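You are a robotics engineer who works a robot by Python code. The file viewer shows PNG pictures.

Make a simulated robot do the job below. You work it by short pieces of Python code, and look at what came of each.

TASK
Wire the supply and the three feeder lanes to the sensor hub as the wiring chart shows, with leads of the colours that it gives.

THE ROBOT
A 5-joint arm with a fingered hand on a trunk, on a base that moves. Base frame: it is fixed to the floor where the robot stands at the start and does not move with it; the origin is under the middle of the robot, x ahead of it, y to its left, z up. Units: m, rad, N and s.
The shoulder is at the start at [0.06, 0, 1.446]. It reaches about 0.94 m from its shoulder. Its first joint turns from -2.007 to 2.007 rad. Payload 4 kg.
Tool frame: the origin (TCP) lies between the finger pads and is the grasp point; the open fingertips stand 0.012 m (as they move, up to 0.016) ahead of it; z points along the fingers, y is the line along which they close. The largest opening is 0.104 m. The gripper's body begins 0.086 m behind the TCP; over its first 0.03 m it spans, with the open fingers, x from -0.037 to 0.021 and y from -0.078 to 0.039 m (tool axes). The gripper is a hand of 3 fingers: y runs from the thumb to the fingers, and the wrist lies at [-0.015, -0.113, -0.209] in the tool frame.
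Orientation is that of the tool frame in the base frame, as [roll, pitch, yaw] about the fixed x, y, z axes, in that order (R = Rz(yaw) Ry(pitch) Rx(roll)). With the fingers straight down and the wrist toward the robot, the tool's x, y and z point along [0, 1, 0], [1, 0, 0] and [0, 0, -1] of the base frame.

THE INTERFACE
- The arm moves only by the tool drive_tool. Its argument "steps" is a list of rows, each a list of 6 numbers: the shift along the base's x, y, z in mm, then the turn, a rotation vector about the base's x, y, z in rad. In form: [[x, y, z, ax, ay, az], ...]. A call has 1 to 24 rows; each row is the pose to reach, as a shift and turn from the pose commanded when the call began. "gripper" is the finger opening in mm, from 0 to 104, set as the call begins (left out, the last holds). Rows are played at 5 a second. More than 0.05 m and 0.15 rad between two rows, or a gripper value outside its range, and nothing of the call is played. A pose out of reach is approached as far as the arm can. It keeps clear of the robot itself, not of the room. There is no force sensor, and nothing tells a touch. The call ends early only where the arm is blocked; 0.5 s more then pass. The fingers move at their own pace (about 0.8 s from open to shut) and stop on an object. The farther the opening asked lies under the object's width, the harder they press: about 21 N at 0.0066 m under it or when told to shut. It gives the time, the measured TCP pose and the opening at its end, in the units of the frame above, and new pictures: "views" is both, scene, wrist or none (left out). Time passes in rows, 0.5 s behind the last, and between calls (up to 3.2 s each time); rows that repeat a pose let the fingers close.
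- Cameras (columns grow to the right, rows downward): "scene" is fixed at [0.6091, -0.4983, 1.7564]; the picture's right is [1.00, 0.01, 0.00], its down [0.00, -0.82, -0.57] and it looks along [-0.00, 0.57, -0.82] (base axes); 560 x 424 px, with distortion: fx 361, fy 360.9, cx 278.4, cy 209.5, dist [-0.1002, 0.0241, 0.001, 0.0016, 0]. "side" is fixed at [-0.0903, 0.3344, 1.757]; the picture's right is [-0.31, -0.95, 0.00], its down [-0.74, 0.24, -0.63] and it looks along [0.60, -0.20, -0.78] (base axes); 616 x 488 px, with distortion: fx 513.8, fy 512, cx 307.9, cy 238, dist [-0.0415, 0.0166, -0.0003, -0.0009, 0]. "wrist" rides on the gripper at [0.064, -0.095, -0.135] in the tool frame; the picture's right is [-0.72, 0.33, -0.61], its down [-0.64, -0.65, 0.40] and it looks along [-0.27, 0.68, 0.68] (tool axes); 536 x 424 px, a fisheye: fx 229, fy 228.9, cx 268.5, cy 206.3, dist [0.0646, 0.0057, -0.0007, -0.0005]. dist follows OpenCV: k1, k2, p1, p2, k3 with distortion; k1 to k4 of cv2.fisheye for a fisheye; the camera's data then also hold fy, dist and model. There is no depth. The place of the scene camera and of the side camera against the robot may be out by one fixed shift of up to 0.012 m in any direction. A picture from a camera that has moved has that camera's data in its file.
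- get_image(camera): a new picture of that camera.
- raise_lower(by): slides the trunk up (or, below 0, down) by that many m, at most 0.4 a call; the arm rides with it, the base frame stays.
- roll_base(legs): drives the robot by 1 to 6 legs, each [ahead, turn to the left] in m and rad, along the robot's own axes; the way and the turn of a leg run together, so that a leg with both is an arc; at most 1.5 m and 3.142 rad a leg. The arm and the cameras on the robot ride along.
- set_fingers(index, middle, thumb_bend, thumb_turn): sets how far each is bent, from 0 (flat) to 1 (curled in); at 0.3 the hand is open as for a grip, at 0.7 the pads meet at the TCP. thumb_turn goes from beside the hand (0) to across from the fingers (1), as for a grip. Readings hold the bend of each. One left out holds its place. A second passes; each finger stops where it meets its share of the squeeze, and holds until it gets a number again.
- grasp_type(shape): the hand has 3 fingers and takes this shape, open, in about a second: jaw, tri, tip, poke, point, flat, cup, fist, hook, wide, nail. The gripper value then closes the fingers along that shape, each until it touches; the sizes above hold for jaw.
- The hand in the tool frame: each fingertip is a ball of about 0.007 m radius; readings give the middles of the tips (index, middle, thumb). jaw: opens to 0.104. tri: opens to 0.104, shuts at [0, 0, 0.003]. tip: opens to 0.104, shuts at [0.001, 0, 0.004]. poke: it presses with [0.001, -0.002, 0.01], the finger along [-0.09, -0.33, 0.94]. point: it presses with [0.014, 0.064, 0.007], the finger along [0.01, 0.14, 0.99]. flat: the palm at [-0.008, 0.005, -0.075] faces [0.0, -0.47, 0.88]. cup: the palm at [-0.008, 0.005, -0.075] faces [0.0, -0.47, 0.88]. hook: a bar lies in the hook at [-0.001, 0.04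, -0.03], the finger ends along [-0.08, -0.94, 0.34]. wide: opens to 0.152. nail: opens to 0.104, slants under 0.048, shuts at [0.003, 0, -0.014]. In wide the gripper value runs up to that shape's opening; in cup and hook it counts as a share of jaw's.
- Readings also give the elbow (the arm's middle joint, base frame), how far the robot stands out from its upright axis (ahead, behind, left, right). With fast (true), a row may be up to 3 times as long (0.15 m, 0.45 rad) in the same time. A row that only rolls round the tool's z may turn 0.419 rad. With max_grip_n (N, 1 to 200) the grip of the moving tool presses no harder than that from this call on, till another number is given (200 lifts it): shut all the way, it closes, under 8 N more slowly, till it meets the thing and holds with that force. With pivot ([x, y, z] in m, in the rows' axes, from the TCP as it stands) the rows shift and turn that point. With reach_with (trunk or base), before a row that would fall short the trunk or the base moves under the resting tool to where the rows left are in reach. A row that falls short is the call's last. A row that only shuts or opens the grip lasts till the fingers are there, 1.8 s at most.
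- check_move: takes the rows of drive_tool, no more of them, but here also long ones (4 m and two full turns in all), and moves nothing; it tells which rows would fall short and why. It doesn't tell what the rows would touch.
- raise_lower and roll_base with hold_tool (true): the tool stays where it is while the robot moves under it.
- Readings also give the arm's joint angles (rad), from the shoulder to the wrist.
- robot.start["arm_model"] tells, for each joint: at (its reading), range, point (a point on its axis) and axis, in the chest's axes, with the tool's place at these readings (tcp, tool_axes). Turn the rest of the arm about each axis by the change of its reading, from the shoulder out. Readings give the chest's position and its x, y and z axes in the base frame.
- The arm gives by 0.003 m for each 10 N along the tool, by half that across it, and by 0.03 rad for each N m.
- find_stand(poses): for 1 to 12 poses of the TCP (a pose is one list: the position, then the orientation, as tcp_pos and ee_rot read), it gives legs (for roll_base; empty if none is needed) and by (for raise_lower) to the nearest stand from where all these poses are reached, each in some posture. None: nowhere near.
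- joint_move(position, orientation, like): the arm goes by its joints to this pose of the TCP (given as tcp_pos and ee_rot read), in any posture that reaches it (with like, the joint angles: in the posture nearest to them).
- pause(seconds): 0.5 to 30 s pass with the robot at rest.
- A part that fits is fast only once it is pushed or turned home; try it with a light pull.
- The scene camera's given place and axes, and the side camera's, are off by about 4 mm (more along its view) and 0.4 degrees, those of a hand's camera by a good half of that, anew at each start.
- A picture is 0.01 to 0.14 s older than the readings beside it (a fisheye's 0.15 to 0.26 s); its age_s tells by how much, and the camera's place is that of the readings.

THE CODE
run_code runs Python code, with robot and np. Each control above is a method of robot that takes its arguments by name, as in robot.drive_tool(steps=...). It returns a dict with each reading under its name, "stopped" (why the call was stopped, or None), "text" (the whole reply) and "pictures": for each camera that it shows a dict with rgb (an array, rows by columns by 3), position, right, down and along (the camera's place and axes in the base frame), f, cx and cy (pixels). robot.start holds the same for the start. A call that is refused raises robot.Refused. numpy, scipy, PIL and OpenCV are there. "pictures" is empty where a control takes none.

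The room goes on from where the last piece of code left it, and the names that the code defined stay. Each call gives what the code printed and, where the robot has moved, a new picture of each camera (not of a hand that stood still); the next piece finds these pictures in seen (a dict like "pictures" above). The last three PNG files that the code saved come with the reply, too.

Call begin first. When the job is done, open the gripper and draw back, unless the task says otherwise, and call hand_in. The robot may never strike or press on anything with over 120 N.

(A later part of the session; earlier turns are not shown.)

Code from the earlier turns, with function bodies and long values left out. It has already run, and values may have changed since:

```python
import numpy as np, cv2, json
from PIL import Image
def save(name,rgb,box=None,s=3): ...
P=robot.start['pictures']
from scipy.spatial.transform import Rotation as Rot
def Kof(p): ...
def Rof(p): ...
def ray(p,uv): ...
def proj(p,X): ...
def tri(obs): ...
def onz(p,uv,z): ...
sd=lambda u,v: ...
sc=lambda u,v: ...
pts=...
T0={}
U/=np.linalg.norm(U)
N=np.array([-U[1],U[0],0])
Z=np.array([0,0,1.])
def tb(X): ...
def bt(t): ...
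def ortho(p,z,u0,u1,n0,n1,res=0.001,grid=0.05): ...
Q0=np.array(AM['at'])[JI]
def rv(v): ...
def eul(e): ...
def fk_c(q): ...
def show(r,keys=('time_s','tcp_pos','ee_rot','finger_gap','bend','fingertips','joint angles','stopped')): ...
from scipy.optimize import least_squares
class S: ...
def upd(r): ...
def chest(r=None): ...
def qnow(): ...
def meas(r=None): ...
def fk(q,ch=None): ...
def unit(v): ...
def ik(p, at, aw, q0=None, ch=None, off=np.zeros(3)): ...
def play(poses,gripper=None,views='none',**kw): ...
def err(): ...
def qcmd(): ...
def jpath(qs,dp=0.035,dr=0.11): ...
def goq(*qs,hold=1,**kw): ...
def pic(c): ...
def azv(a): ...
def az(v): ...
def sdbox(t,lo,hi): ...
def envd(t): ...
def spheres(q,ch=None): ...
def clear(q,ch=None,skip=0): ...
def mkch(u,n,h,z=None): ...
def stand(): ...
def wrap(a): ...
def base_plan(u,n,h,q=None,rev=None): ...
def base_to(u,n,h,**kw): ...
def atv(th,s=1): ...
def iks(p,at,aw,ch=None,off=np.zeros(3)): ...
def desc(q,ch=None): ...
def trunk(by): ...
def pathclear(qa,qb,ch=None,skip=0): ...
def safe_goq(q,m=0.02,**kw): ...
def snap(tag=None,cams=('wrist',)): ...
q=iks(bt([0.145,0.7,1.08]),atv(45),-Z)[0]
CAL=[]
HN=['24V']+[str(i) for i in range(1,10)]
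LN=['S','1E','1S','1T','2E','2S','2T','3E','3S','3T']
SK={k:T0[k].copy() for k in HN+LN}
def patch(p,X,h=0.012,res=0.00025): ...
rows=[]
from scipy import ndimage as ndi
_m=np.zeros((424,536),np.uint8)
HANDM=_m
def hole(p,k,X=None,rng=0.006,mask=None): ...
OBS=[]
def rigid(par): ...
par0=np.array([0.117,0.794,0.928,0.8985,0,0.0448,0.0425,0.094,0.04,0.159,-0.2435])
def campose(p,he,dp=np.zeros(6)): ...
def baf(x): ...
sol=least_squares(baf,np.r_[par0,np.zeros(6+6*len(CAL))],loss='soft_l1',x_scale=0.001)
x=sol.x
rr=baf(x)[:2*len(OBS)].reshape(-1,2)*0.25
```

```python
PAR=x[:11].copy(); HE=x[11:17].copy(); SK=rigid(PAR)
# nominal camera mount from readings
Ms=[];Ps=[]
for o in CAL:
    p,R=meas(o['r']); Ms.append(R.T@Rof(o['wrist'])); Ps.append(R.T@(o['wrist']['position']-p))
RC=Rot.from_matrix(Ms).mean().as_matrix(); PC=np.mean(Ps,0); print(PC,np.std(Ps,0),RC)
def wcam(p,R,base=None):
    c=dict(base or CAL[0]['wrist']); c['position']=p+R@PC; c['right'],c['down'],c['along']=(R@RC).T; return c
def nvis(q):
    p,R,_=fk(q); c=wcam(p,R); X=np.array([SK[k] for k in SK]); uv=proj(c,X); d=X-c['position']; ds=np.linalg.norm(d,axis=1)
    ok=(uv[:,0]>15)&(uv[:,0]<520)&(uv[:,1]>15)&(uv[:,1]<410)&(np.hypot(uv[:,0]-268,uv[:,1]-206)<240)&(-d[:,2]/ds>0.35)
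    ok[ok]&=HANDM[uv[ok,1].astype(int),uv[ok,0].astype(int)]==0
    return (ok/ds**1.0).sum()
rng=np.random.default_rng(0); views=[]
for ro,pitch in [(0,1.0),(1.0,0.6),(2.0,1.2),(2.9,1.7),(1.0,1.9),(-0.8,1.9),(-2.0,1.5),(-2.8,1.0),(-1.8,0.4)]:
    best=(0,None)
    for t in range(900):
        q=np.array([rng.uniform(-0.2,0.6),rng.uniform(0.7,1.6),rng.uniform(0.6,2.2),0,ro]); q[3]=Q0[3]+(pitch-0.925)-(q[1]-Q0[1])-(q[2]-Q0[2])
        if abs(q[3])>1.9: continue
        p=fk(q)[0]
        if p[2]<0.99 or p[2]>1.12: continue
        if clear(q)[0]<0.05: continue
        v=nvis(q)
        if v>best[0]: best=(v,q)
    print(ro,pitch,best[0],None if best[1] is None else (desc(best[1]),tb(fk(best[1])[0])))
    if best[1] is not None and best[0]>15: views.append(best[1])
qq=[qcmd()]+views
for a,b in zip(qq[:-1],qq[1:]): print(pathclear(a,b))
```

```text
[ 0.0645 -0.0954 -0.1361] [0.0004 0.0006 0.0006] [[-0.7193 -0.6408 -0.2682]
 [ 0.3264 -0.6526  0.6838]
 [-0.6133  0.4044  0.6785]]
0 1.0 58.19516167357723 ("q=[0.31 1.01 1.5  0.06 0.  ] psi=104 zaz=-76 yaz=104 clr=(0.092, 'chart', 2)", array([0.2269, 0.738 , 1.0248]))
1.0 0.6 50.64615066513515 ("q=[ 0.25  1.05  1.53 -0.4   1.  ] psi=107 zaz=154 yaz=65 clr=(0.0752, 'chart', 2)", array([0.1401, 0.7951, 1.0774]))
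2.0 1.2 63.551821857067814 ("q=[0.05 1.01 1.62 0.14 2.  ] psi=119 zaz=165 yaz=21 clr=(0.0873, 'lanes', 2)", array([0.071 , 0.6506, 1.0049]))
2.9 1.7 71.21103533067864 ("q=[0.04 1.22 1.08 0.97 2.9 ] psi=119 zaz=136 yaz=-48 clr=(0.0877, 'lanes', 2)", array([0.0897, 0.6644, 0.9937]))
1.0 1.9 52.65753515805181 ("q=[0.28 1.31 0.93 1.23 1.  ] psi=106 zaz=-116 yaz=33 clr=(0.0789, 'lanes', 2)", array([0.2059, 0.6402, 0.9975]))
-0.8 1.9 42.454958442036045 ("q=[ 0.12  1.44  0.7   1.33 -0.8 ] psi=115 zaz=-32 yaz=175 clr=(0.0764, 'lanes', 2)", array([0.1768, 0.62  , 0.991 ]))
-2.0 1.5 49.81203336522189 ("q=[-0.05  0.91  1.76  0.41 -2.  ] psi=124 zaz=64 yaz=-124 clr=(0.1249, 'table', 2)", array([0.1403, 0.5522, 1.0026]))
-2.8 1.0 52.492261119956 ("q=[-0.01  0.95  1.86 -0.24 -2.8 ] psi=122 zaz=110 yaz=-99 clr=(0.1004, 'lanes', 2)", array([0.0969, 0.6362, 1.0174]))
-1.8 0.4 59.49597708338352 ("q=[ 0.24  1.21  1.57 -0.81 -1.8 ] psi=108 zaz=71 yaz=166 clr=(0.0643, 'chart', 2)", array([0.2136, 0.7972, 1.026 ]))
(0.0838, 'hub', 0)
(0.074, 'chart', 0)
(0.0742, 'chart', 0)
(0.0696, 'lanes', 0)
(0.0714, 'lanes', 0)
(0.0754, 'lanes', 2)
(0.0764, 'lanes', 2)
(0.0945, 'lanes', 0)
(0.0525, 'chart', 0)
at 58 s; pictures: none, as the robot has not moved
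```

```python
for q in views:
    safe_goq(q); o=snap('cal',('wrist','side','scene')); CAL.append(o); print(err(),S.r['chest position'])
OBS=[]
for i,o in enumerate(CAL):
    c=campose(o['wrist'],HE); n0=len(OBS)
    for k in HN+LN:
        h=hole(c,k,rng=0.008)
        if h and h[1]>(0.9 if k!='S' else 0.8) and h[2]>0.25: OBS.append((i,k,h[0]))
    print(i,len(OBS)-n0,end='; ')
sol=least_squares(baf,np.r_[PAR,HE,np.zeros(6*len(CAL))],loss='soft_l1',x_scale=0.001)
x=sol.x; print(x[:11]*1000,x[11:17]*1000); print(x[17:].reshape(-1,6)*1000)
rr=baf(x)[:2*len(OBS)].reshape(-1,2)*0.25; print('rms px',np.sqrt((rr**2).mean()),np.abs(rr).max())
print('sd',np.sqrt(np.diag(np.linalg.inv(sol.jac.T@sol.jac)))[:17]*1000)
```

```text
(array([ 3. ,  2.3, -1. ]), array([-0.002,  0.   ,  0.004])) [0.2592, -0.343, 1.3563]
(array([ 0.9,  4.2, -0.6]), array([-0.004, -0.002,  0.005])) [0.259, -0.3429, 1.3563]
(array([2.6, 5.7, 0.4]), array([ 0.004, -0.004,  0.007])) [0.259, -0.3429, 1.3563]
(array([ 1.2,  4.1, -1.5]), array([ 0.003, -0.001,  0.003])) [0.259, -0.3428, 1.3563]
(array([ 1.9,  3.3, -0.3]), array([ 0.   , -0.002,  0.004])) [0.2591, -0.3429, 1.3563]
(array([ 1.2,  3.4, -3.1]), array([-0.002,  0.001,  0.001])) [0.259, -0.3429, 1.3563]
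(array([ 1.8,  5.4, -1.6]), array([-0.   , -0.   , -0.002])) [0.2589, -0.3429, 1.3563]
(array([ 2.5,  3.8, -0.6]), array([ 0.001, -0.001,  0.002])) [0.259, -0.3429, 1.3563]
(array([ 1. ,  4.8, -1.7]), array([-0.003, -0.002,  0.004])) [0.259, -0.3429, 1.3563]
0 14; 1 9; 2 10; 3 16; 4 15; 5 11; 6 11; 7 19; 8 14; 9 18; 10 17; 11 20; 12 20; 13 13; 14 13; 15 19; 16 17; 17 17; [ 113.7612  798.3962  926.4562  897.6168   -3.2555   44.9517   42.93     94.9156   40.0057  159.7636 -244.6249] [ 0.8412 -2.7147  2.3274 -3.2806  3.7219  0.1259]
[[ 0.7695  0.7406 -0.3796  0.4751 -0.2697 -0.5994]
 [-0.1831 -0.2147  0.0137 -0.0125 -0.2178 -0.2932]
 [ 0.3547  0.2115 -1.1918 -0.0716 -0.6361  0.3042]
 [ 0.0195  0.4125  0.1974  0.8468 -0.4599 -0.0642]
 [-0.6295  0.1996  0.0448  0.4784 -0.178  -0.3882]
 [ 0.2481 -0.0505  0.1709  0.2362  0.2844 -0.8291]
 [ 0.1016 -0.4062  0.1201 -0.6075  0.1131 -0.6139]
 [-0.2211  0.0268  0.0688  0.7913  0.9159  0.4749]
 [ 1.0457  0.6185 -0.477   0.2568 -0.2456 -0.1192]
 [-0.0281 -0.5996 -0.1218  0.7443  0.9416 -0.18  ]
 [ 0.1527 -0.2547  0.2034 -0.4262 -0.4392  1.423 ]
 [ 0.0289 -0.8194 -0.3899 -0.3296  0.131  -0.0975]
 [-0.1321 -0.2166  0.6522 -0.6254  0.1884  0.5888]
 [-1.2829  0.4659 -0.2838 -0.7247  0.3194 -0.6723]
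 [-0.5391  0.2591  0.3267  0.2184  0.9421  1.4889]
 [ 0.0938  0.2065  0.23   -0.9302  0.3935  1.2363]
 [ 0.1129 -0.3137  1.452   0.1835 -0.0325 -0.8836]
 [-0.0852 -0.2718 -0.426   1.342  -0.033   0.1732]]
rms px 0.05605804263465862 0.2530610212941724
sd [0.3377 0.537  0.6821 0.713  1.0375 0.1019 0.1009 0.227  0.1038 0.3531 0.5894 0.4151 0.2895 0.5313 0.8859 0.8177 0.8465]
at 88 s; pictures: scene, wrist, side
```

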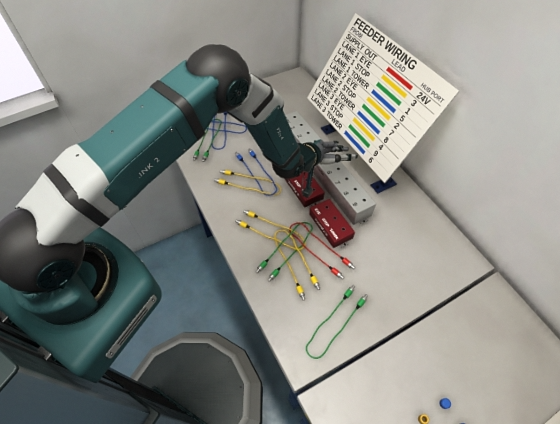

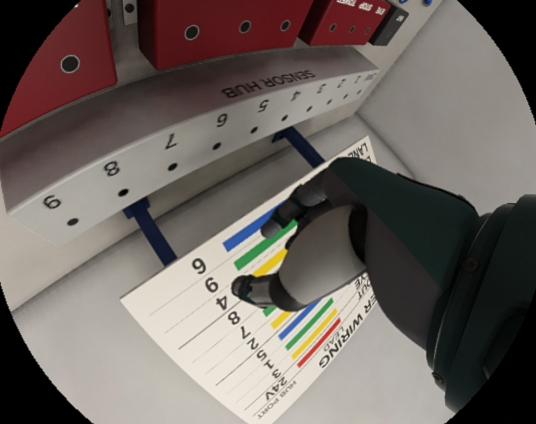

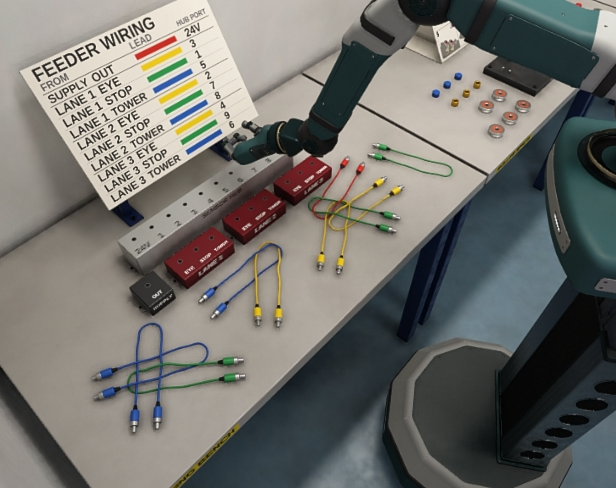

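```python
PAR=x[:11].copy(); HE=x[11:17].copy(); SK=rigid(PAR); DPS=x[17:].reshape(-1,6).copy()
Ms=[];Ps=[]
for i,o in enumerate(CAL):
    o['w']=campose(o['wrist'],HE,DPS[i]); p,R=meas(o['r']); Ms.append(R.T@Rof(o['w'])); Ps.append(R.T@(o['w']['position']-p))
RC=Rot.from_matrix(Ms).mean().as_matrix(); PC=np.mean(Ps,0); print('mount',PC,np.std(Ps,0))
def tool_from_cam(c): R=Rof(c)@RC.T; return c['position']-R@PC,R
E=[]
for o in CAL:
    p,R=tool_from_cam(o['w']); E.append(np.r_[p-o['pc'],Rot.from_matrix(R@o['Rc'].T).as_rotvec()])
E=np.array(E); print(np.round(E*1000,1)); m=E.mean(0); print(m*1000,E.std(0)*1000)
S.pc=S.pc+m[:3]; S.Rc=rv(m[3:])@S.Rc
# room cameras
FX={}
for cn in ('side','scene'):
    FX[cn]=dict(P[cn]); FX[cn]['position']=P[cn]['position']+bt([0.0085,-0.004,-0.001])
    ob=[]
    for k in HN+LN[1:]:
        hs=[]
        for im in [P[cn]]+[o[cn] for o in CAL]:
            c=dict(FX[cn]); c['rgb']=im['rgb']; h=hole(c,k,rng=0.008)
            if h and h[1]>0.9: hs.append(h[0])
        if len(hs)>3: ob.append((k,np.median(hs,0)))
    def f(y):
        c=campose(FX[cn],np.zeros(6),y); return np.r_[np.concatenate([(proj(c,SK[k])-uv)/0.12 for k,uv in ob]),y[:3]/0.004,y[3:]/0.007]
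    s=least_squares(f,np.zeros(6),x_scale=0.001,loss='soft_l1'); FX[cn]=campose(FX[cn],np.zeros(6),s.x); print(cn,len(ob),s.x*1000,np.sqrt((f(s.x)[:-6]**2).mean())*0.12)
def fx(p,cn): c=dict(FX[cn]); c['rgb']=p['rgb']; return c
for k in ['y1','y2','r1','r2','b1','b2']:
    a,b=pts[k]; print(k,tb(tri([(FX['side'],sd(*a)),(FX['scene'],sc(*b))])[0]))
```

```text
mount [ 0.0649 -0.0919 -0.1358] [0.0008 0.0007 0.0006]
[[ 2.1  3.6 -1.2 -7.2 -1.9  5.8]
 [ 1.   4.3 -0.3 -5.5  0.6  3.1]
 [ 1.   5.1 -1.7 -0.8 -2.1  3.6]
 [ 0.8  2.7 -1.4 -3.2 -1.5  4.2]
 [ 0.6  4.3 -0.3 -2.1 -1.2  5.1]
 [ 0.7  3.4 -0.7 -0.9 -0.6  4.2]
 [ 0.9  3.2  0.5 -1.   0.8  4.2]
 [ 2.5  3.4 -2.4 -5.2  1.2  5.6]
 [ 2.7  3.4 -3.2 -1.7 -1.9  3.4]
 [ 1.4  2.6 -1.6 -1.3  0.8  3.9]
 [ 1.3  4.2 -1.2 -2.2 -1.6  5. ]
 [ 1.4  4.8 -0.   4.  -3.6  4.3]
 [ 0.5  3.  -1.2  2.1 -1.   5. ]
 [-0.1  2.5 -0.8  0.5  0.9  4.2]
 [ 0.7  2.4 -2.7 -2.2  2.9  2.2]
 [ 0.9  3.6 -1.4 -0.8  0.3 -0.5]
 [ 1.5  3.8 -0.3  0.4  0.   1.8]
 [ 1.1  3.7 -0.5 -3.1 -1.7  4.1]]
[ 1.1655  3.5561 -1.1465 -1.6766 -0.5329  3.8409] [0.6747 0.7567 0.9308 2.591  1.5372 1.4537]
side 19 [ 2.0072  2.0815  6.5138  1.3097  6.0568 -3.9839] 0.5329433006179758
scene 19 [ 1.0799 -2.9757  3.0821  0.9732  2.5741 -1.4018] 0.20849411394372708
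y1 [-0.0138  0.5097  0.8699]
y2 [0.0131 0.4765 0.8717]
r1 [0.4362 0.6641 0.8691]
r2 [0.4471 0.6222 0.8683]
b1 [-0.306   0.5134  0.8709]
b2 [-0.274   0.4895  0.8717]
at 88 s; pictures: none, as the robot has not moved
```

```python
# plug: s along axis toward the pin; origin = middle of coloured body
DIM=np.array([0.0105,0.008,0.0185,0.0075,0.0295,0.004,0.0195,0.0043,0.0028])  # half body, r body, collar end, r collar, tip, r pin, relief end, r relief0, r relief1
def segs(D): return [(-D[0],D[0],D[1],D[1],1),(D[0],D[2],D[3],D[3],2),(D[2],D[4],D[5],D[5],2),(-D[6],-D[0],D[8],D[7],3)]
def label(C,d,O,a,D):
    # first hit label for rays d from C
    w=C-O; ws=w@a; wp=w-ws*a; ds=d@a; dp=d-ds[:,None]*a
    best=np.full(len(d),np.inf); lab=np.zeros(len(d),int)
    for s0,s1,r0,r1,l in segs(D):
        k=(r1-r0)/(s1-s0); rr=r0+k*(ws-s0)
        A=(dp*dp).sum(1)-(k*ds)**2; B=dp@wp-k*ds*rr; Cc=wp@wp-rr**2; di=B*B-A*Cc
        with np.errstate(all='ignore'):
            t=(-B-np.sqrt(di))/A; s=ws+t*ds; ok=(di>0)&(s>=s0)&(s<=s1)&(t>0)&(t<best); best[ok]=t[ok]; lab[ok]=l
            for sc_,rc in((s0,r0),(s1,r1)):
                t=(sc_-ws)/ds; ok=(np.linalg.norm(wp+t[:,None]*dp,axis=1)<rc)&(t>0)&(t<best-1e-7); best[ok]=t[ok]; lab[ok]=l
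    return lab
def cpts(C,O,a,D):
    v=C-O; vp=v-(v@a)*a; rho=np.linalg.norm(vp); e1=vp/rho; e2=np.cross(a,e1); X=[];T=[]
    for s0,s1,r0,r1,l in segs(D):
        n=8 if l==1 else 5; t=np.linspace(0.15,0.85,n); s=s0+(s1-s0)*t; r=r0+(r1-r0)*t
        for sg in(1,-1):
            ph=sg*np.arccos(r/rho); e=np.cos(ph)[:,None]*e1+np.sin(ph)[:,None]*e2
            X.append(O+s[:,None]*a+r[:,None]*e); T.append(a+e*(r1-r0)/(s1-s0))
    for s,r,n in[(-D[0],D[1],20),(D[0],D[1],20),(D[2],D[3],20),(D[4],D[5],12),(-D[6],D[8],6)]:
        ph=(np.arange(n)+0.5)*2*np.pi/n; e=np.cos(ph)[:,None]*e1+np.sin(ph)[:,None]*e2
        X.append(O+s*a+r*e); T.append(np.cross(a,e))
    return np.vstack(X),np.vstack(T)
def contour(c,O,a,D):
    X,T=cpts(c['position'],O,a,D); uv=proj(c,X); t=proj(c,X+T*2e-4)-uv; tl=np.linalg.norm(t,axis=1); t/=tl[:,None]+1e-12; n=np.c_[t[:,1],-t[:,0]]
    ppm=c['f']/np.linalg.norm(O-c['position']); e=0.0002*ppm
    la=label(c['position'],ray(c,uv+e*n),O,a,D); lb=label(c['position'],ray(c,uv-e*n),O,a,D)
    return X,uv,n,la,lb,(la!=lb)&(tl>0.25*2e-4*ppm)
def chroma(rgb,col):
    f=rgb.astype(np.float32); R,G,B=f[...,0],f[...,1],f[...,2]
    v={'b':B-R,'g':G-R,'y':(R+G)/2-B,'r':R-G}[col]
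    return v
def axis_from(a0,w):
    e1=unit(np.cross(a0,[0.3,0.5,0.81])); e2=np.cross(a0,e1); return unit(a0+w[0]*e1+w[1]*e2)
def occl(c,X):
    # occluders: list of spheres (centre, r) in c['occ']; mask image in c['mask']
    ok=np.ones(len(X),bool); d=X-c['position']; L=np.linalg.norm(d,axis=1); d=d/L[:,None]
    for cen,r in c.get('occ',[]):
        w=cen-c['position']; t=d@w; ok&=~((np.linalg.norm(w-t[:,None]*d,axis=1)<r)&(t<L+0.002))
    if 'mask' in c:
        uv=np.round(proj(c,X)).astype(int); Hh,W=c['mask'].shape; ok&=c['mask'][np.clip(uv[:,1],0,Hh-1),np.clip(uv[:,0],0,W-1)]==0
    if 'zmin' in c: ok&=X[:,2]>c['zmin']
    return ok
def edges(c,col,O,a,D,rg):
    X,uv,n,la,lb,ok=contour(c,O,a,D); ok&=occl(c,X); Hh,W=c['rgb'].shape[:2]
    ok&=(uv[:,0]>4)&(uv[:,0]<W-5)&(uv[:,1]>4)&(uv[:,1]<Hh-5)
    idx=np.where(ok)[0]
    if not len(idx): return idx,None,None,None,None
    ts=np.arange(-rg-1,rg+1.01,0.125); Pn=(uv[idx,None,:]+ts[None,:,None]*n[idx,None,:])
    pr=np.stack([ndi.map_coordinates(c['rgb'][...,k].astype(np.float32),[Pn[...,1],Pn[...,0]],order=1,mode='nearest') for k in range(3)],-1)
    g=ndi.gaussian_filter1d(pr,4,axis=1,order=1)*8; gc=chroma(g,col); gm=np.linalg.norm(g,axis=2)/1.7; gl=g.mean(2)
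    out=[];w=[]
    for j,i in enumerate(idx):
        if la[i]==1 or lb[i]==1:
            sg=1 if la[i]==1 else -1; s=np.sqrt(np.maximum(sg*gc[j],0)*gm[j]); wt=1
        elif la[i]==3 or lb[i]==3: s=np.maximum((-1 if la[i]==3 else 1)*gl[j],0); wt=0.8
        else: s=gm[j]; wt=0.8
        s2=s*np.exp(-0.5*(ts/(rg*0.9))**2); k=s2[8:-8].argmax()+8
        while 1<k<len(s)-2 and max(s[k-1],s[k+1])>s[k]: k+=1 if s[k+1]>s[k-1] else -1
        out.append(ts[k]); w.append(wt*min(1,s[k]/15.)*(s[k]>4)*(abs(ts[k])<=rg))
    return idx,uv[idx]+np.array(out)[:,None]*n[idx],n[idx],np.array(w),np.array(out)
def fitplug(cs,col,O,a,prior=None,rgs=(3,2,1.5,1.2),D=None,fitD=False):
    D=(DIM if D is None else D).copy(); O=np.array(O,float); a=unit(a)
    for rg in rgs:
        Es=[edges(c,col,O,a,D,rg if c['model']=='fisheye' else min(rg,1.5)) for c in cs]
        def f(y):
            Oo=O+y[:3]; aa=axis_from(a,y[3:5]*40); DD=D+y[5:] if fitD else D; res=[]
            for c,(idx,tg,n,w,_) in zip(cs,Es):
                if len(idx): res.append(((proj(c,cpts(c['position'],Oo,aa,DD)[0][idx]).reshape(-1,2)-tg)*n).sum(1)*w/0.35*c.get('wt',1))
            res.append(y/0.01)
            if prior: res.append(prior(Oo,aa))
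            return np.concatenate(res)
        s=least_squares(f,np.zeros(5+(9 if fitD else 0)),x_scale=0.001,loss='soft_l1',diff_step=None)
        O=O+s.x[:3]; a=axis_from(a,s.x[3:5]*40)
        if fitD: D=D+s.x[5:]
    S.fit=dict(rms=float(np.sqrt((s.fun**2).mean())*0.35),n=[int((e[3]>0.3).sum()) if len(e[0]) else 0 for e in Es],sd=np.sqrt(np.diag(np.linalg.inv(s.jac.T@s.jac)))[:3]*1000)
    return (O,a,D) if fitD else (O,a)
def upright(c):
    # rotation (deg) that puts world up at the top of a crop
    return 0
def crop(c,X,half,size=400,plugs=(),marks=(),up=None,circ=()):
    uv=proj(c,X); s=size/(2*half); A=np.eye(2)
    if up is not None:
        d=unit(proj(c,X+0.005*np.array(up))-uv); A=np.array([[-d[1],d[0]],[-d[0],-d[1]]])
    M=np.c_[s*A,size/2-s*A@uv]
    im=cv2.warpAffine(c['rgb'],M,(size,size),flags=cv2.INTER_CUBIC)
    tf=lambda q: q@M[:,:2].T+M[:,2]
    for O,a in plugs:
        Xc,u2,n,la,lb,ok=contour(c,O,a,DIM); ok&=occl(c,Xc)
        for q in tf(u2[ok]): cv2.circle(im,(int(q[0]*8),int(q[1]*8)),10,(255,0,255),-1,cv2.LINE_AA,3)
    for Y in marks:
        q=tf(proj(c,Y)); cv2.drawMarker(im,(int(round(q[0])),int(round(q[1]))),(0,255,255),cv2.MARKER_CROSS,9,1)
    for Y,r in circ:
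        ph=np.linspace(0,2*np.pi,12,endpoint=False)
        for q in tf(proj(c,Y+r*(np.cos(ph)[:,None]*U+np.sin(ph)[:,None]*N))): cv2.circle(im,(int(q[0]*8),int(q[1]*8)),9,(0,255,255),-1,cv2.LINE_AA,3)
    return im
def sheet(name,ims,cols=4):
    ims=list(ims)
    while len(ims)%cols and len(ims)>cols: ims.append(np.zeros_like(ims[0]))
    Image.fromarray(np.vstack([np.hstack(ims[i:i+cols]) for i in range(0,len(ims),cols)])).save(name)
def seesit(c,X,m=25):
    uv=proj(c,X); 
    return m<uv[0]<536-m and m<uv[1]<424-m and np.hypot(uv[0]-268,uv[1]-206)<245 and not ndi.binary_dilation(HANDM,iterations=18)[int(uv[1]),int(uv[0])] and (X-c['position'])@c['along']>0
def bodyblob(c,col,X,rad=0.02):
    uv=proj(c,X); ppm=c['f']/np.linalg.norm(X-c['position']); ch=chroma(c['rgb'],col)
    yy,xx=np.mgrid[:ch.shape[0],:ch.shape[1]]; near=np.hypot(xx-uv[0],yy-uv[1])<rad*ppm+0.016*ppm
    th={'b':35,'g':30,'y':70,'r':70}[col]
    m=(ch>th)&near; k=max(1,int(round(0.0035*ppm))); m=cv2.morphologyEx(m.astype(np.uint8),cv2.MORPH_OPEN,cv2.getStructuringElement(cv2.MORPH_ELLIPSE,(2*k+1,2*k+1)))
    L,n=ndi.label(m)
    if not n: return None
    cm=np.array(ndi.center_of_mass(m,L,range(1,n+1)))[:,::-1]; return cm[np.linalg.norm(cm-uv,axis=1).argmin()]
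ims=[];Ds=[]
for col,u,n,al in [('b',-0.046,0.616,182),('b',-0.053,0.571,182),('y',-0.012,0.51,228),('r',0.437,0.667,15)]:
    O=bt([u,n,0.869]); cs=[o['w'] for o in CAL if seesit(o['w'],O) and np.linalg.norm(o['w']['position']-O)<0.3]
    ob=[(c,bodyblob(c,col,O)) for c in cs]; ob=[o for o in ob if o[1] is not None]
    if len(ob)<2: print('few',col); continue
    O,e=tri(ob); print(col,len(cs),tb(O),np.round(np.array(e)*1000,1))
    cs=[o[0] for o,ee in zip(ob,e) if ee<0.003]
    O,a,D=fitplug(cs,col,O,azv(al),fitD=True,rgs=(2.5,2,1.5,1.2,1.2)); print(tb(O),az(a),a[2],np.round(D*1000,2),S.fit); Ds.append(D)
    cs.sort(key=lambda c:np.linalg.norm(c['position']-O)); D0=DIM; DIM=D
    ims+=[crop(c,O+a*0.005,0.035*229/np.linalg.norm(c['position']-O),350,[(O,a)]) for c in cs[:2]]; DIM=D0
sheet('a.png',ims)
```

```text
b 3 [-0.0492  0.6143  0.8719] [0.6 0.2 0.7]
[-0.0498  0.6161  0.868 ] -178.0419941105981 -0.0016221291955929925 [ 9.19  7.25 19.55  7.24 28.4   3.39 20.41  4.45  3.19] {'rms': 0.2250417743915506, 'n': [74, 77, 73], 'sd': array([0.0552, 0.2166, 0.2354])}
b 2 [-0.0568  0.5704  0.8716] [0.3 0.3]
[-0.0571  0.5712  0.8682] -175.58192556399126 -0.008564272173812948 [ 9.19  7.29 20.2   7.1  28.01  3.24 19.53  4.45  3.08] {'rms': 0.2120618312166637, 'n': [71, 79], 'sd': array([0.1156, 0.3578, 0.5454])}
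few y
r 2 [0.4366 0.6641 0.8704] [0.5 0.5]
[0.4346 0.6644 0.8685] 17.258693499662712 0.004723432625880424 [ 9.4   7.14 17.26  6.97 28.23  3.21 19.41  4.38  3.17] {'rms': 0.25629447530833394, 'n': [74, 76], 'sd': array([0.1589, 0.1037, 0.1577])}
at 88 s; pictures: a.png
```

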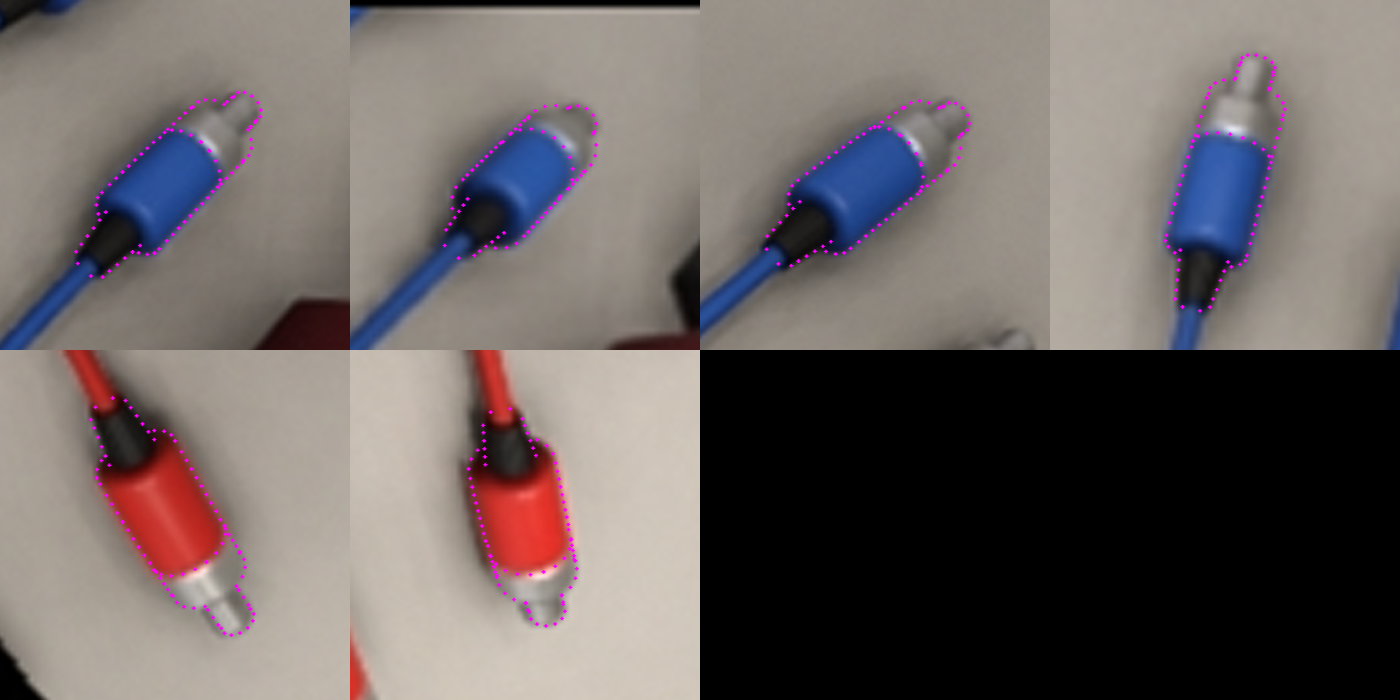

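```python
DIM=np.array([9.3,7.25,18.0,7.1,28.3,3.3,19.7,4.4,3.0])/1000; ZP=0.8683; ZT=0.861
ims=[crop(CAL[0]['w'],bt([0.11,0.595,0.865]),50,500),crop(CAL[6]['w'],bt([0.3,0.58,0.865]),85,500)]
best=sorted(CAL,key=lambda o:np.linalg.norm(o['w']['position']-bt([-0.22,0.56,0.865]))+(0 if seesit(o['w'],bt([-0.22,0.56,0.865]),40) else 9))[0]
ims.append(crop(best['w'],bt([-0.22,0.56,0.865]),50,500))
sheet('a.png',ims,3)
cn='side'
for k in HN+LN[1:]:
    c=fx(P[cn],cn); h=hole(c,k,rng=0.008); print(k,None if h is None else np.round(h[0]-proj(c,SK[k]),2),end='; ')
```

```text
24V [0.02 0.01]; 1 [ 0.01 -0.01]; 2 [ 0.02 -0.04]; 3 [ 0.01 -0.02]; 4 [ 0.03 -0.06]; 5 [-0.    0.01]; 6 [ 0.   -0.01]; 7 [ 0.02 -0.07]; 8 [-0.02 -0.03]; 9 [-0.01  0.  ]; 1E [-0.02  0.06]; 1S [0.01 0.03]; 1T [0.02 0.06]; 2E [0.02 0.  ]; 2S [-0.04  0.02]; 2T [-0.02  0.05]; 3E [-0.02  0.03]; 3S [-0.04  0.02]; 3T [-0.04 -0.09];
at 88 s; pictures: a.png
```

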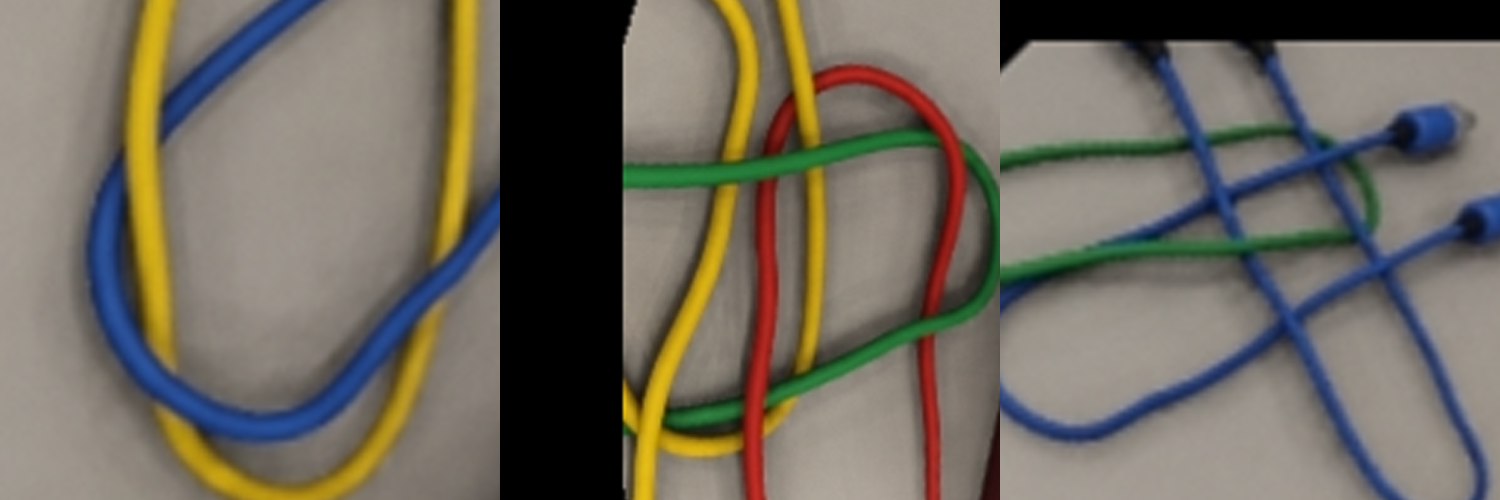

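```python
GP=np.array([0.0003,0,0.004]); YT=np.array([0,1.,0])
def pick_solutions(O,a,ch=None,signs=(1,-1),phi=0):
    out=[]
    for s in signs:
        yw=rv(a*np.radians(phi))@unit(np.cross(a,Z))*s
        for q in iks(O,YT,yw,ch,GP):
            R=fk(q,ch)[1]; at=R.T@a; th=np.degrees(np.arctan2(s*at[0],at[2]))
            if 25<th<120: out.append((s,th,q,yw))
    return out
def line(p,at,aw,off=np.zeros(3),step=0.012,hold=1,chk=None,**kw):
    q=qcmd(); p0=S.pc+S.Rc@off; a0=S.Rc@at; ang=np.arccos(np.clip(a0@aw,-1,1))
    n=max(1,int(np.ceil(max(np.linalg.norm(p-p0)/step,ang/(step*5))))); ps=[]; ax=np.cross(a0,aw); ax=ax/(np.linalg.norm(ax)+1e-12)
    Rl=S.Rc
    for k in range(1,n+1):
        t=k/n; q,e=ik(p0+(p-p0)*t,at,rv(ax*ang*t)@a0,q,None,off); assert e<3e-4,('ik',k,e,q)
        if chk is not None: c=clear(q,None,3); assert c[0]>chk,(k,c)
        pp,R,_=fk(q)
        m=int(np.ceil(Rot.from_matrix(R@Rl.T).magnitude()/0.12))
        if m>1:
            pl=ps[-1][0] if ps else S.pc; w=Rot.from_matrix(R@Rl.T).as_rotvec()
            ps+=[(pl+(pp-pl)*j/m,rv(w*j/m)@Rl) for j in range(1,m)]
        ps.append((pp,R)); Rl=R
    return play(ps+[ps[-1]]*hold,**kw)
USED=set()
def look(cams=('wrist',),pnp=True,skip=(),verbose=True):
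    o=snap(None,cams); pm,Rm=meas(); p=(pm+S.pc)/2; R=rv(0.7*Rot.from_matrix(Rm@S.Rc.T).as_rotvec())@S.Rc
    c=wcam(p,R,o['wrist']); ob=[]
    if pnp:
        for k in HN+LN:
            if k in USED or k in skip: continue
            h=hole(c,k,rng=0.006 )
            if h and h[1]>(0.94 if k!='S' else 0.88) and h[2]>0.2 and h[3]<0.42: ob.append((k,h[0]))
        if ob:
            def f(y):
                cc=wcam(p+y[:3],rv(y[3:])@R,c); return np.r_[np.concatenate([(proj(cc,SK[k])-uv)/0.12 for k,uv in ob]),y[:3]/0.0008,y[3:]/0.002]
            s=least_squares(f,np.zeros(6),x_scale=0.001,loss='cauchy',f_scale=2); p=p+s.x[:3]; R=rv(s.x[3:])@R; c=wcam(p,R,c)
            rs=np.abs(f(s.x)[:-6]).reshape(-1,2).max(1)*0.12
            if verbose: print('pnp',len(ob),'bad',[ob[i][0] for i in np.where(rs>0.35)[0]],'true-cmd(u,n,z)',np.round(tb(p-S.pc)*1000,1),np.round(Rot.from_matrix(R@S.Rc.T).as_rotvec()*1000,1))
    o['w']=c;o['p']=p;o['R']=R;o['nob']=len(ob)
    for cn in('side','scene'):
        if cn in o: o[cn]=fx(o[cn],cn)
    return o
def fingocc(p,R,gap=None):
    g=(S.r['finger_gap'] if gap is None else gap)/2+0.0075
    L=[((0,g,0.004),0.0078),((0,-g,0.0035),0.0082),((0,g+0.005,-0.006),0.0085),((0,-g-0.004,-0.005),0.0095),((0,g+0.011,-0.016),0.0095),((0,-g-0.009,-0.014),0.011),((0,g+0.016,-0.028),0.01),((0.002,-g-0.013,-0.025),0.012),((0.003,-g-0.018,-0.04),0.015),((0.003,-g-0.022,-0.06),0.02),((0,g+0.02,-0.042),0.011)]
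    return [(p+R@np.array(c),r) for c,r in L]
def table_plug(o,col,O,a,flat=True,extra=()):
    c=dict(o['w']); c['occ']=fingocc(o['p'],o['R'])
    pr=(lambda O_,a_: np.array([(O_[2]-ZP)/0.0002,a_[2]/0.01])) if flat else None
    O,a=fitplug([c]+list(extra),col,O,a,pr,rgs=(5,4,3,2,1.5,1.2))
    print('plug',np.round(tb(O),4),'az %.1f'%az(a),'az_z %.3f'%a[2],S.fit); return O,a,c
O=bt([-0.0498,0.6161,ZP]); a=azv(182)
for s,th,q,yw in pick_solutions(O,a): print(s,round(th),desc(q))
s,th,q,yw=pick_solutions(O,a,signs=(1,))[0]
qh,e=ik(O+Z*0.035,YT,yw,q,None,GP); qm,e=ik(O+Z*0.12,YT,yw,q,None,GP)
safe_goq(qm,gripper=30); line(O+Z*0.035,YT,yw,GP,0.02)
o=look(); O,a,c=table_plug(o,'b',O,a); show(S.r)
sheet('a.png',[crop(c,O,60,600,[(O,a)],marks=[o['p']+o['R']@np.array(t) for t in S.r['fingertips']])])
```

```text
1 57 q=[-0.12  1.46  1.33 -0.49  0.83] psi=128 zaz=-178 yaz=92 clr=(-0.0033, 'lanes', 4)
pnp 7 bad ['24V', '1', '2', '3', '4', '5', '6'] true-cmd(u,n,z) [-0.5 -0.7 -0. ] [1.2 1.  1.1]
plug [-0.0486  0.6162  0.8683] az -173.3 az_z -0.006 {'rms': 0.433424748302079, 'n': [28], 'sd': array([0.2362, 0.2468, 0.2013])}
{'time_s': 96.0, 'tcp_pos': [0.5175, 0.3358, 0.9076], 'ee_rot': [3.141, -0.586, 2.107], 'finger_gap': 0.0321, 'bend': [0.58, 0.93, 0.58, 1.0], 'fingertips': [[0.0002, 0.0222, 0.0036], [-0.0092, -0.0044, -0.046], [-0.0002, -0.0226, 0.0026]], 'joint angles': [-0.117, 1.36, 0.0, 1.421, 0.0, -0.482, 0.833], 'stopped': None}
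at 96 s; pictures: scene, wrist, side, a.png
```

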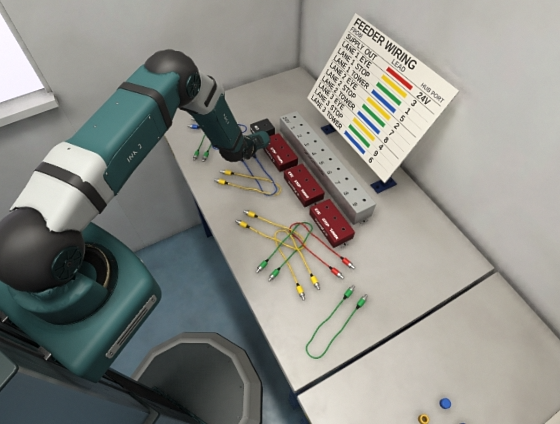

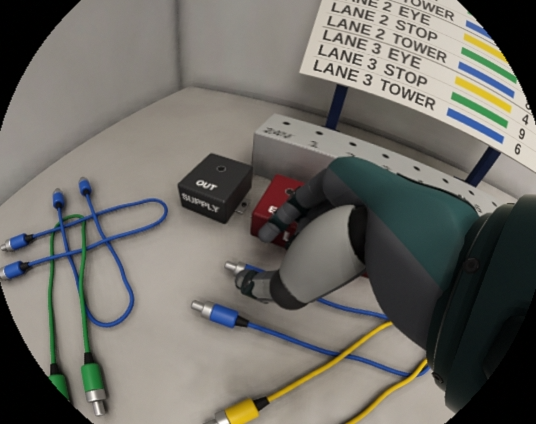

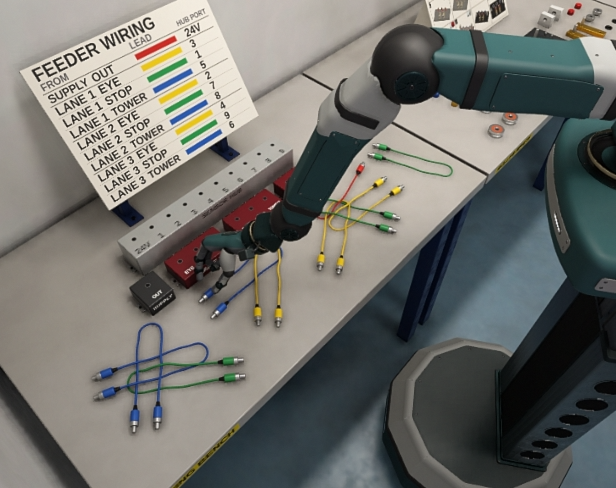

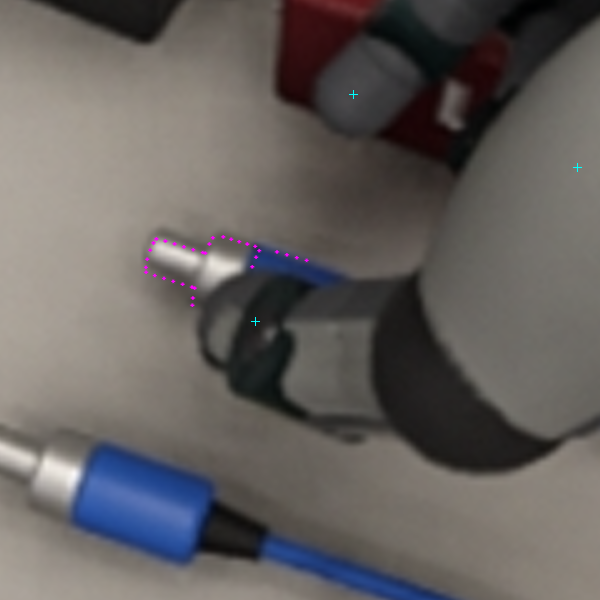

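```python
def look(cams=('wrist',),pnp=True,skip=(),verbose=True):
    o=snap(None,cams); pm,Rm=meas(); p=(pm+S.pc)/2; R=rv(0.7*Rot.from_matrix(Rm@S.Rc.T).as_rotvec())@S.Rc
    c=wcam(p,R,o['wrist']); ob=[]
    if pnp:
        for k in HN+LN:
            if k in USED or k in skip: continue
            h=hole(c,k,rng=0.007 )
            if h and h[1]>(0.94 if k!='S' else 0.88) and h[2]>0.2 and h[3]<0.42: ob.append((k,h[0]))
        if ob:
            def f(y):
                cc=wcam(p+y[:3],rv(y[3:])@R,c); return np.r_[np.concatenate([(proj(cc,SK[k])-uv)/0.12 for k,uv in ob]),y[:3]/0.0008,y[3:]/0.002]
            s=least_squares(f,np.zeros(6),x_scale=0.001,loss='soft_l1',f_scale=2)
            s=least_squares(f,s.x,x_scale=0.001,loss='cauchy',f_scale=2)
            rs=np.abs(f(s.x)[:-6]).reshape(-1,2).max(1)*0.12
            p=p+s.x[:3]; R=rv(s.x[3:])@R; c=wcam(p,R,c)
            if verbose: print('pnp',len(ob),'bad',[ob[i][0] for i in np.where(rs>0.35)[0]],'true-cmd(u,n,z)',np.round(tb(p-S.pc)*1000,1),np.round(Rot.from_matrix(R@S.Rc.T).as_rotvec()*1000,1))
    o['w']=c;o['p']=p;o['R']=R;o['nob']=len(ob);o['ob']=ob
    for cn in('side','scene'):
        if cn in o: o[cn]=fx(o[cn],cn)
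    return o
O=bt([-0.0498,0.6161,ZP]); a=azv(182)
line(O+Z*0.02-a*0.025-yw*0.012,YT,yw,GP,0.015,gripper=26)
o=look(); O,a,c=table_plug(o,'b',O,a); show(S.r)
sheet('a.png',[crop(c,O,70,700,[(O,a)],marks=[o['p']+o['R']@np.array(t) for t in S.r['fingertips']]+[bt([u,0.659,0.8976]) for u in np.arange(-0.07,0.0,0.01)])])
```

```text
pnp 9 bad [] true-cmd(u,n,z) [-1.3  0.   0.3] [ 3.2 -0.9  1.8]
plug [-0.0494  0.6159  0.8682] az 178.3 az_z -0.063 {'rms': 0.4142627559344356, 'n': [76], 'sd': array([0.1107, 0.1522, 0.2127])}
{'time_s': 97.5, 'tcp_pos': [0.5205, 0.3093, 0.8922], 'ee_rot': [3.137, -0.559, 2.108], 'finger_gap': 0.0263, 'bend': [0.6, 0.93, 0.6, 1.0], 'fingertips': [[0.0, 0.0199, 0.0033], [-0.0092, -0.0044, -0.046], [-0.0006, -0.0207, 0.003]], 'joint angles': [-0.098, 1.365, 0.0, 1.48, 0.0, -0.532, 0.803], 'stopped': None}
at 98 s; pictures: scene, wrist, side, a.png
```

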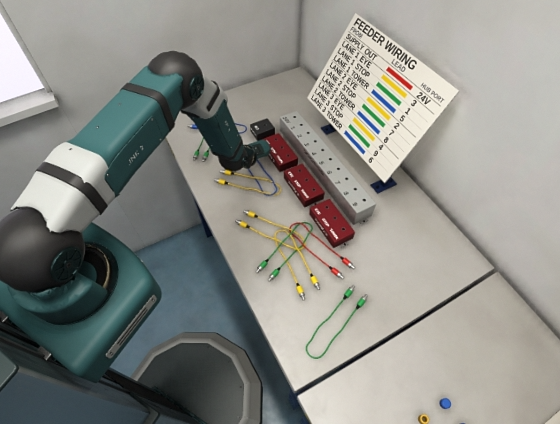

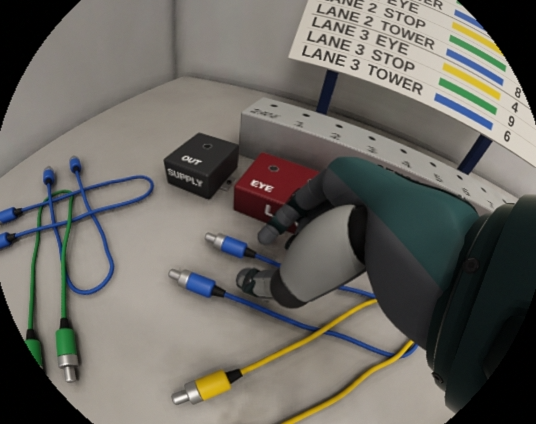

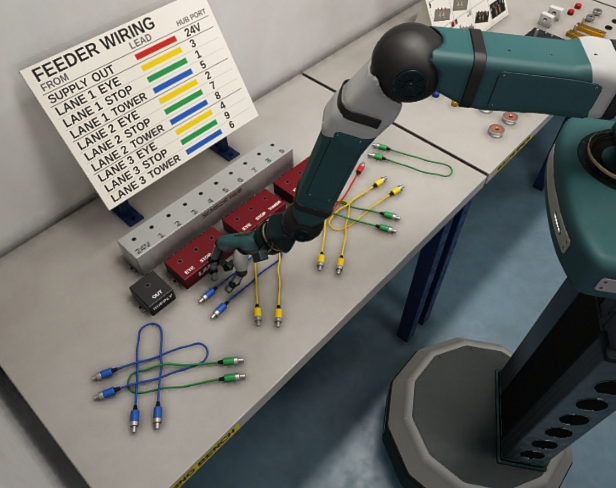

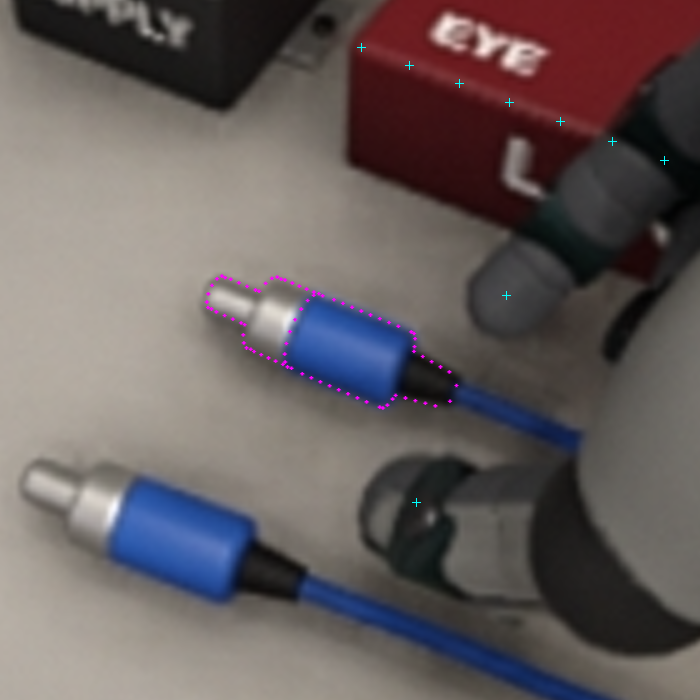

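```python
def rob(r): return np.sign(r)*np.sqrt(2*(np.sqrt(1+r*r)-1)+1e-18)
def fitplug(cs,col,O,a,prior=None,rgs=(3,2,1.5,1.2),D=None,fitD=False):
    D=(DIM if D is None else D).copy(); O=np.array(O,float); a=unit(a)
    for rg in rgs:
        Es=[edges(c,col,O,a,D,rg if c['model']=='fisheye' else min(rg,1.5)) for c in cs]
        def f(y):
            Oo=O+y[:3]; aa=axis_from(a,y[3:5]*40); DD=D+y[5:] if fitD else D; res=[]
            for c,(idx,tg,n,w,_) in zip(cs,Es):
                if len(idx): res.append(rob(((proj(c,cpts(c['position'],Oo,aa,DD)[0][idx]).reshape(-1,2)-tg)*n).sum(1)/0.35)*w*c.get('wt',1))
            res.append(y/0.01)
            if prior: res.append(prior(Oo,aa))
            return np.concatenate(res)
        s=least_squares(f,np.zeros(5+(9 if fitD else 0)),x_scale=0.001,max_nfev=25)
        O=O+s.x[:3]; a=axis_from(a,s.x[3:5]*40)
        if fitD: D=D+s.x[5:]
    S.fit=dict(rms=round(float(np.sqrt((s.fun**2).mean())*0.35),2),n=[int((e[3]>0.3).sum()) if len(e[0]) else 0 for e in Es],sd=np.round(np.sqrt(np.diag(np.linalg.inv(s.jac.T@s.jac)))[:3]*1000,2))
    return (O,a,D) if fitD else (O,a)
def table_plug(o,col,O,a,flat=True,extra=()):
    c=dict(o['w']); c['occ']=fingocc(o['p'],o['R'])
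    pr=(lambda O_,a_: np.array([(O_[2]-ZP)/0.0001,a_[2]/0.003])) if flat else None
    O,a=fitplug([c]+list(extra),col,O,a,pr,rgs=(5,4,3,2,1.5,1.2))
    print('plug',np.round(tb(O),4),'az %.1f'%az(a),'a_z %.3f'%a[2],S.fit); return O,a,c
Ds=[]
for col,O_,al in [('b',O,182),('b',bt([-0.057,0.571,ZP]),184),('y',bt([-0.014,0.51,ZP]),228)]:
    cs=[c]+[k['w'] for k in CAL if seesit(k['w'],O_) and np.linalg.norm(k['w']['position']-O_)<0.3]
    O2,a2,D=fitplug(cs,col,O_,azv(al),lambda O_,a_:np.array([a_[2]/0.003]),fitD=True,rgs=(4,3,2,1.5,1.2)); print(len(cs),tb(O2),round(az(a2),1),np.round(D*1000,2),S.fit); Ds.append(D)
DIM=np.mean(Ds,0)
O,a,c=table_plug(o,'b',O,azv(182))
yw=unit(np.cross(a,Z)); e=o['p']-S.pc
G=O-e-yw*0.0015+Z*0.0004
line(G+Z*0.018,YT,yw,GP,0.012,hold=0); line(G,YT,yw,GP,0.005,hold=2); print(err())
o1=look()
r=play([(S.pc,S.Rc)]*4,gripper=0); show(r); print(err())
o2=look(pnp=False)
line(G+Z*0.03,YT,yw,GP,0.008); show(S.r)
o3=look(('wrist','side'))
sheet('a.png',[crop(k['w'],k['p'],45,450,marks=[k['p']+k['R']@np.array(t) for t in k['r']['fingertips']]) for k in (o1,o2,o3)],3)
```

```text
4 [-0.0497  0.616   0.8682] -177.4 [ 9.28  7.25 16.73  7.36 27.02  1.84 20.26  4.49  3.13] {'rms': 0.18, 'n': [78, 66, 79, 82], 'sd': array([0.05, 0.12, 0.16])}
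3 [-0.0575  0.5713  0.8676] -175.9 [ 9.27  7.32 16.6   7.09 27.37  3.22 20.32  4.72  2.97] {'rms': 0.23, 'n': [78, 73, 80], 'sd': array([0.05, 0.13, 0.22])}
1 [-0.0141  0.5095  0.8682] -129.9 [ 9.89  7.09 17.55  7.45 27.82  1.29 19.92  4.37  2.85] {'rms': 0.23, 'n': [86], 'sd': array([0.5 , 0.45, 9.7 ])}
plug [-0.0495  0.6158  0.8683] az -177.8 a_z -0.001 {'rms': 0.21, 'n': [80], 'sd': array([0.08, 0.1 , 0.1 ])}
(array([0.2, 0.6, 0.2]), array([-0.001, -0.001,  0.001]))
pnp 9 bad [] true-cmd(u,n,z) [-0.7 -0.1  0.6] [0.9 0.5 0.3]
{'time_s': 102.4, 'tcp_pos': [0.5177, 0.3346, 0.8717], 'ee_rot': [3.141, -0.578, 2.11], 'finger_gap': 0.0109, 'bend': [0.68, 0.99, 0.65, 1.0], 'fingertips': [[0.001, 0.0099, 0.0031], [-0.0088, -0.0032, -0.0567], [0.0015, -0.0133, 0.0029]], 'joint angles': [-0.117, 1.454, 0.0, 1.335, 0.0, -0.487, 0.827], 'stopped': None}
(array([0.1, 0.4, 0.2]), array([-0.001, -0.001,  0.001]))
{'time_s': 104.4, 'tcp_pos': [0.5175, 0.3338, 0.9023], 'ee_rot': [3.139, -0.578, 2.111], 'finger_gap': 0.0, 'bend': [0.7, 0.94, 0.7, 1.0], 'fingertips': [[0.0026, 0.0004, 0.0037], [-0.0089, -0.0025, -0.0497], [0.0002, -0.007, 0.0026]], 'joint angles': [-0.115, 1.372, 0.0, 1.415, 0.0, -0.485, 0.827], 'stopped': None}
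pnp 8 bad [] true-cmd(u,n,z) [-0.4 -0.4 -0.5] [0.8 1.1 0.4]
at 106 s; pictures: scene, wrist, side, a.png
```

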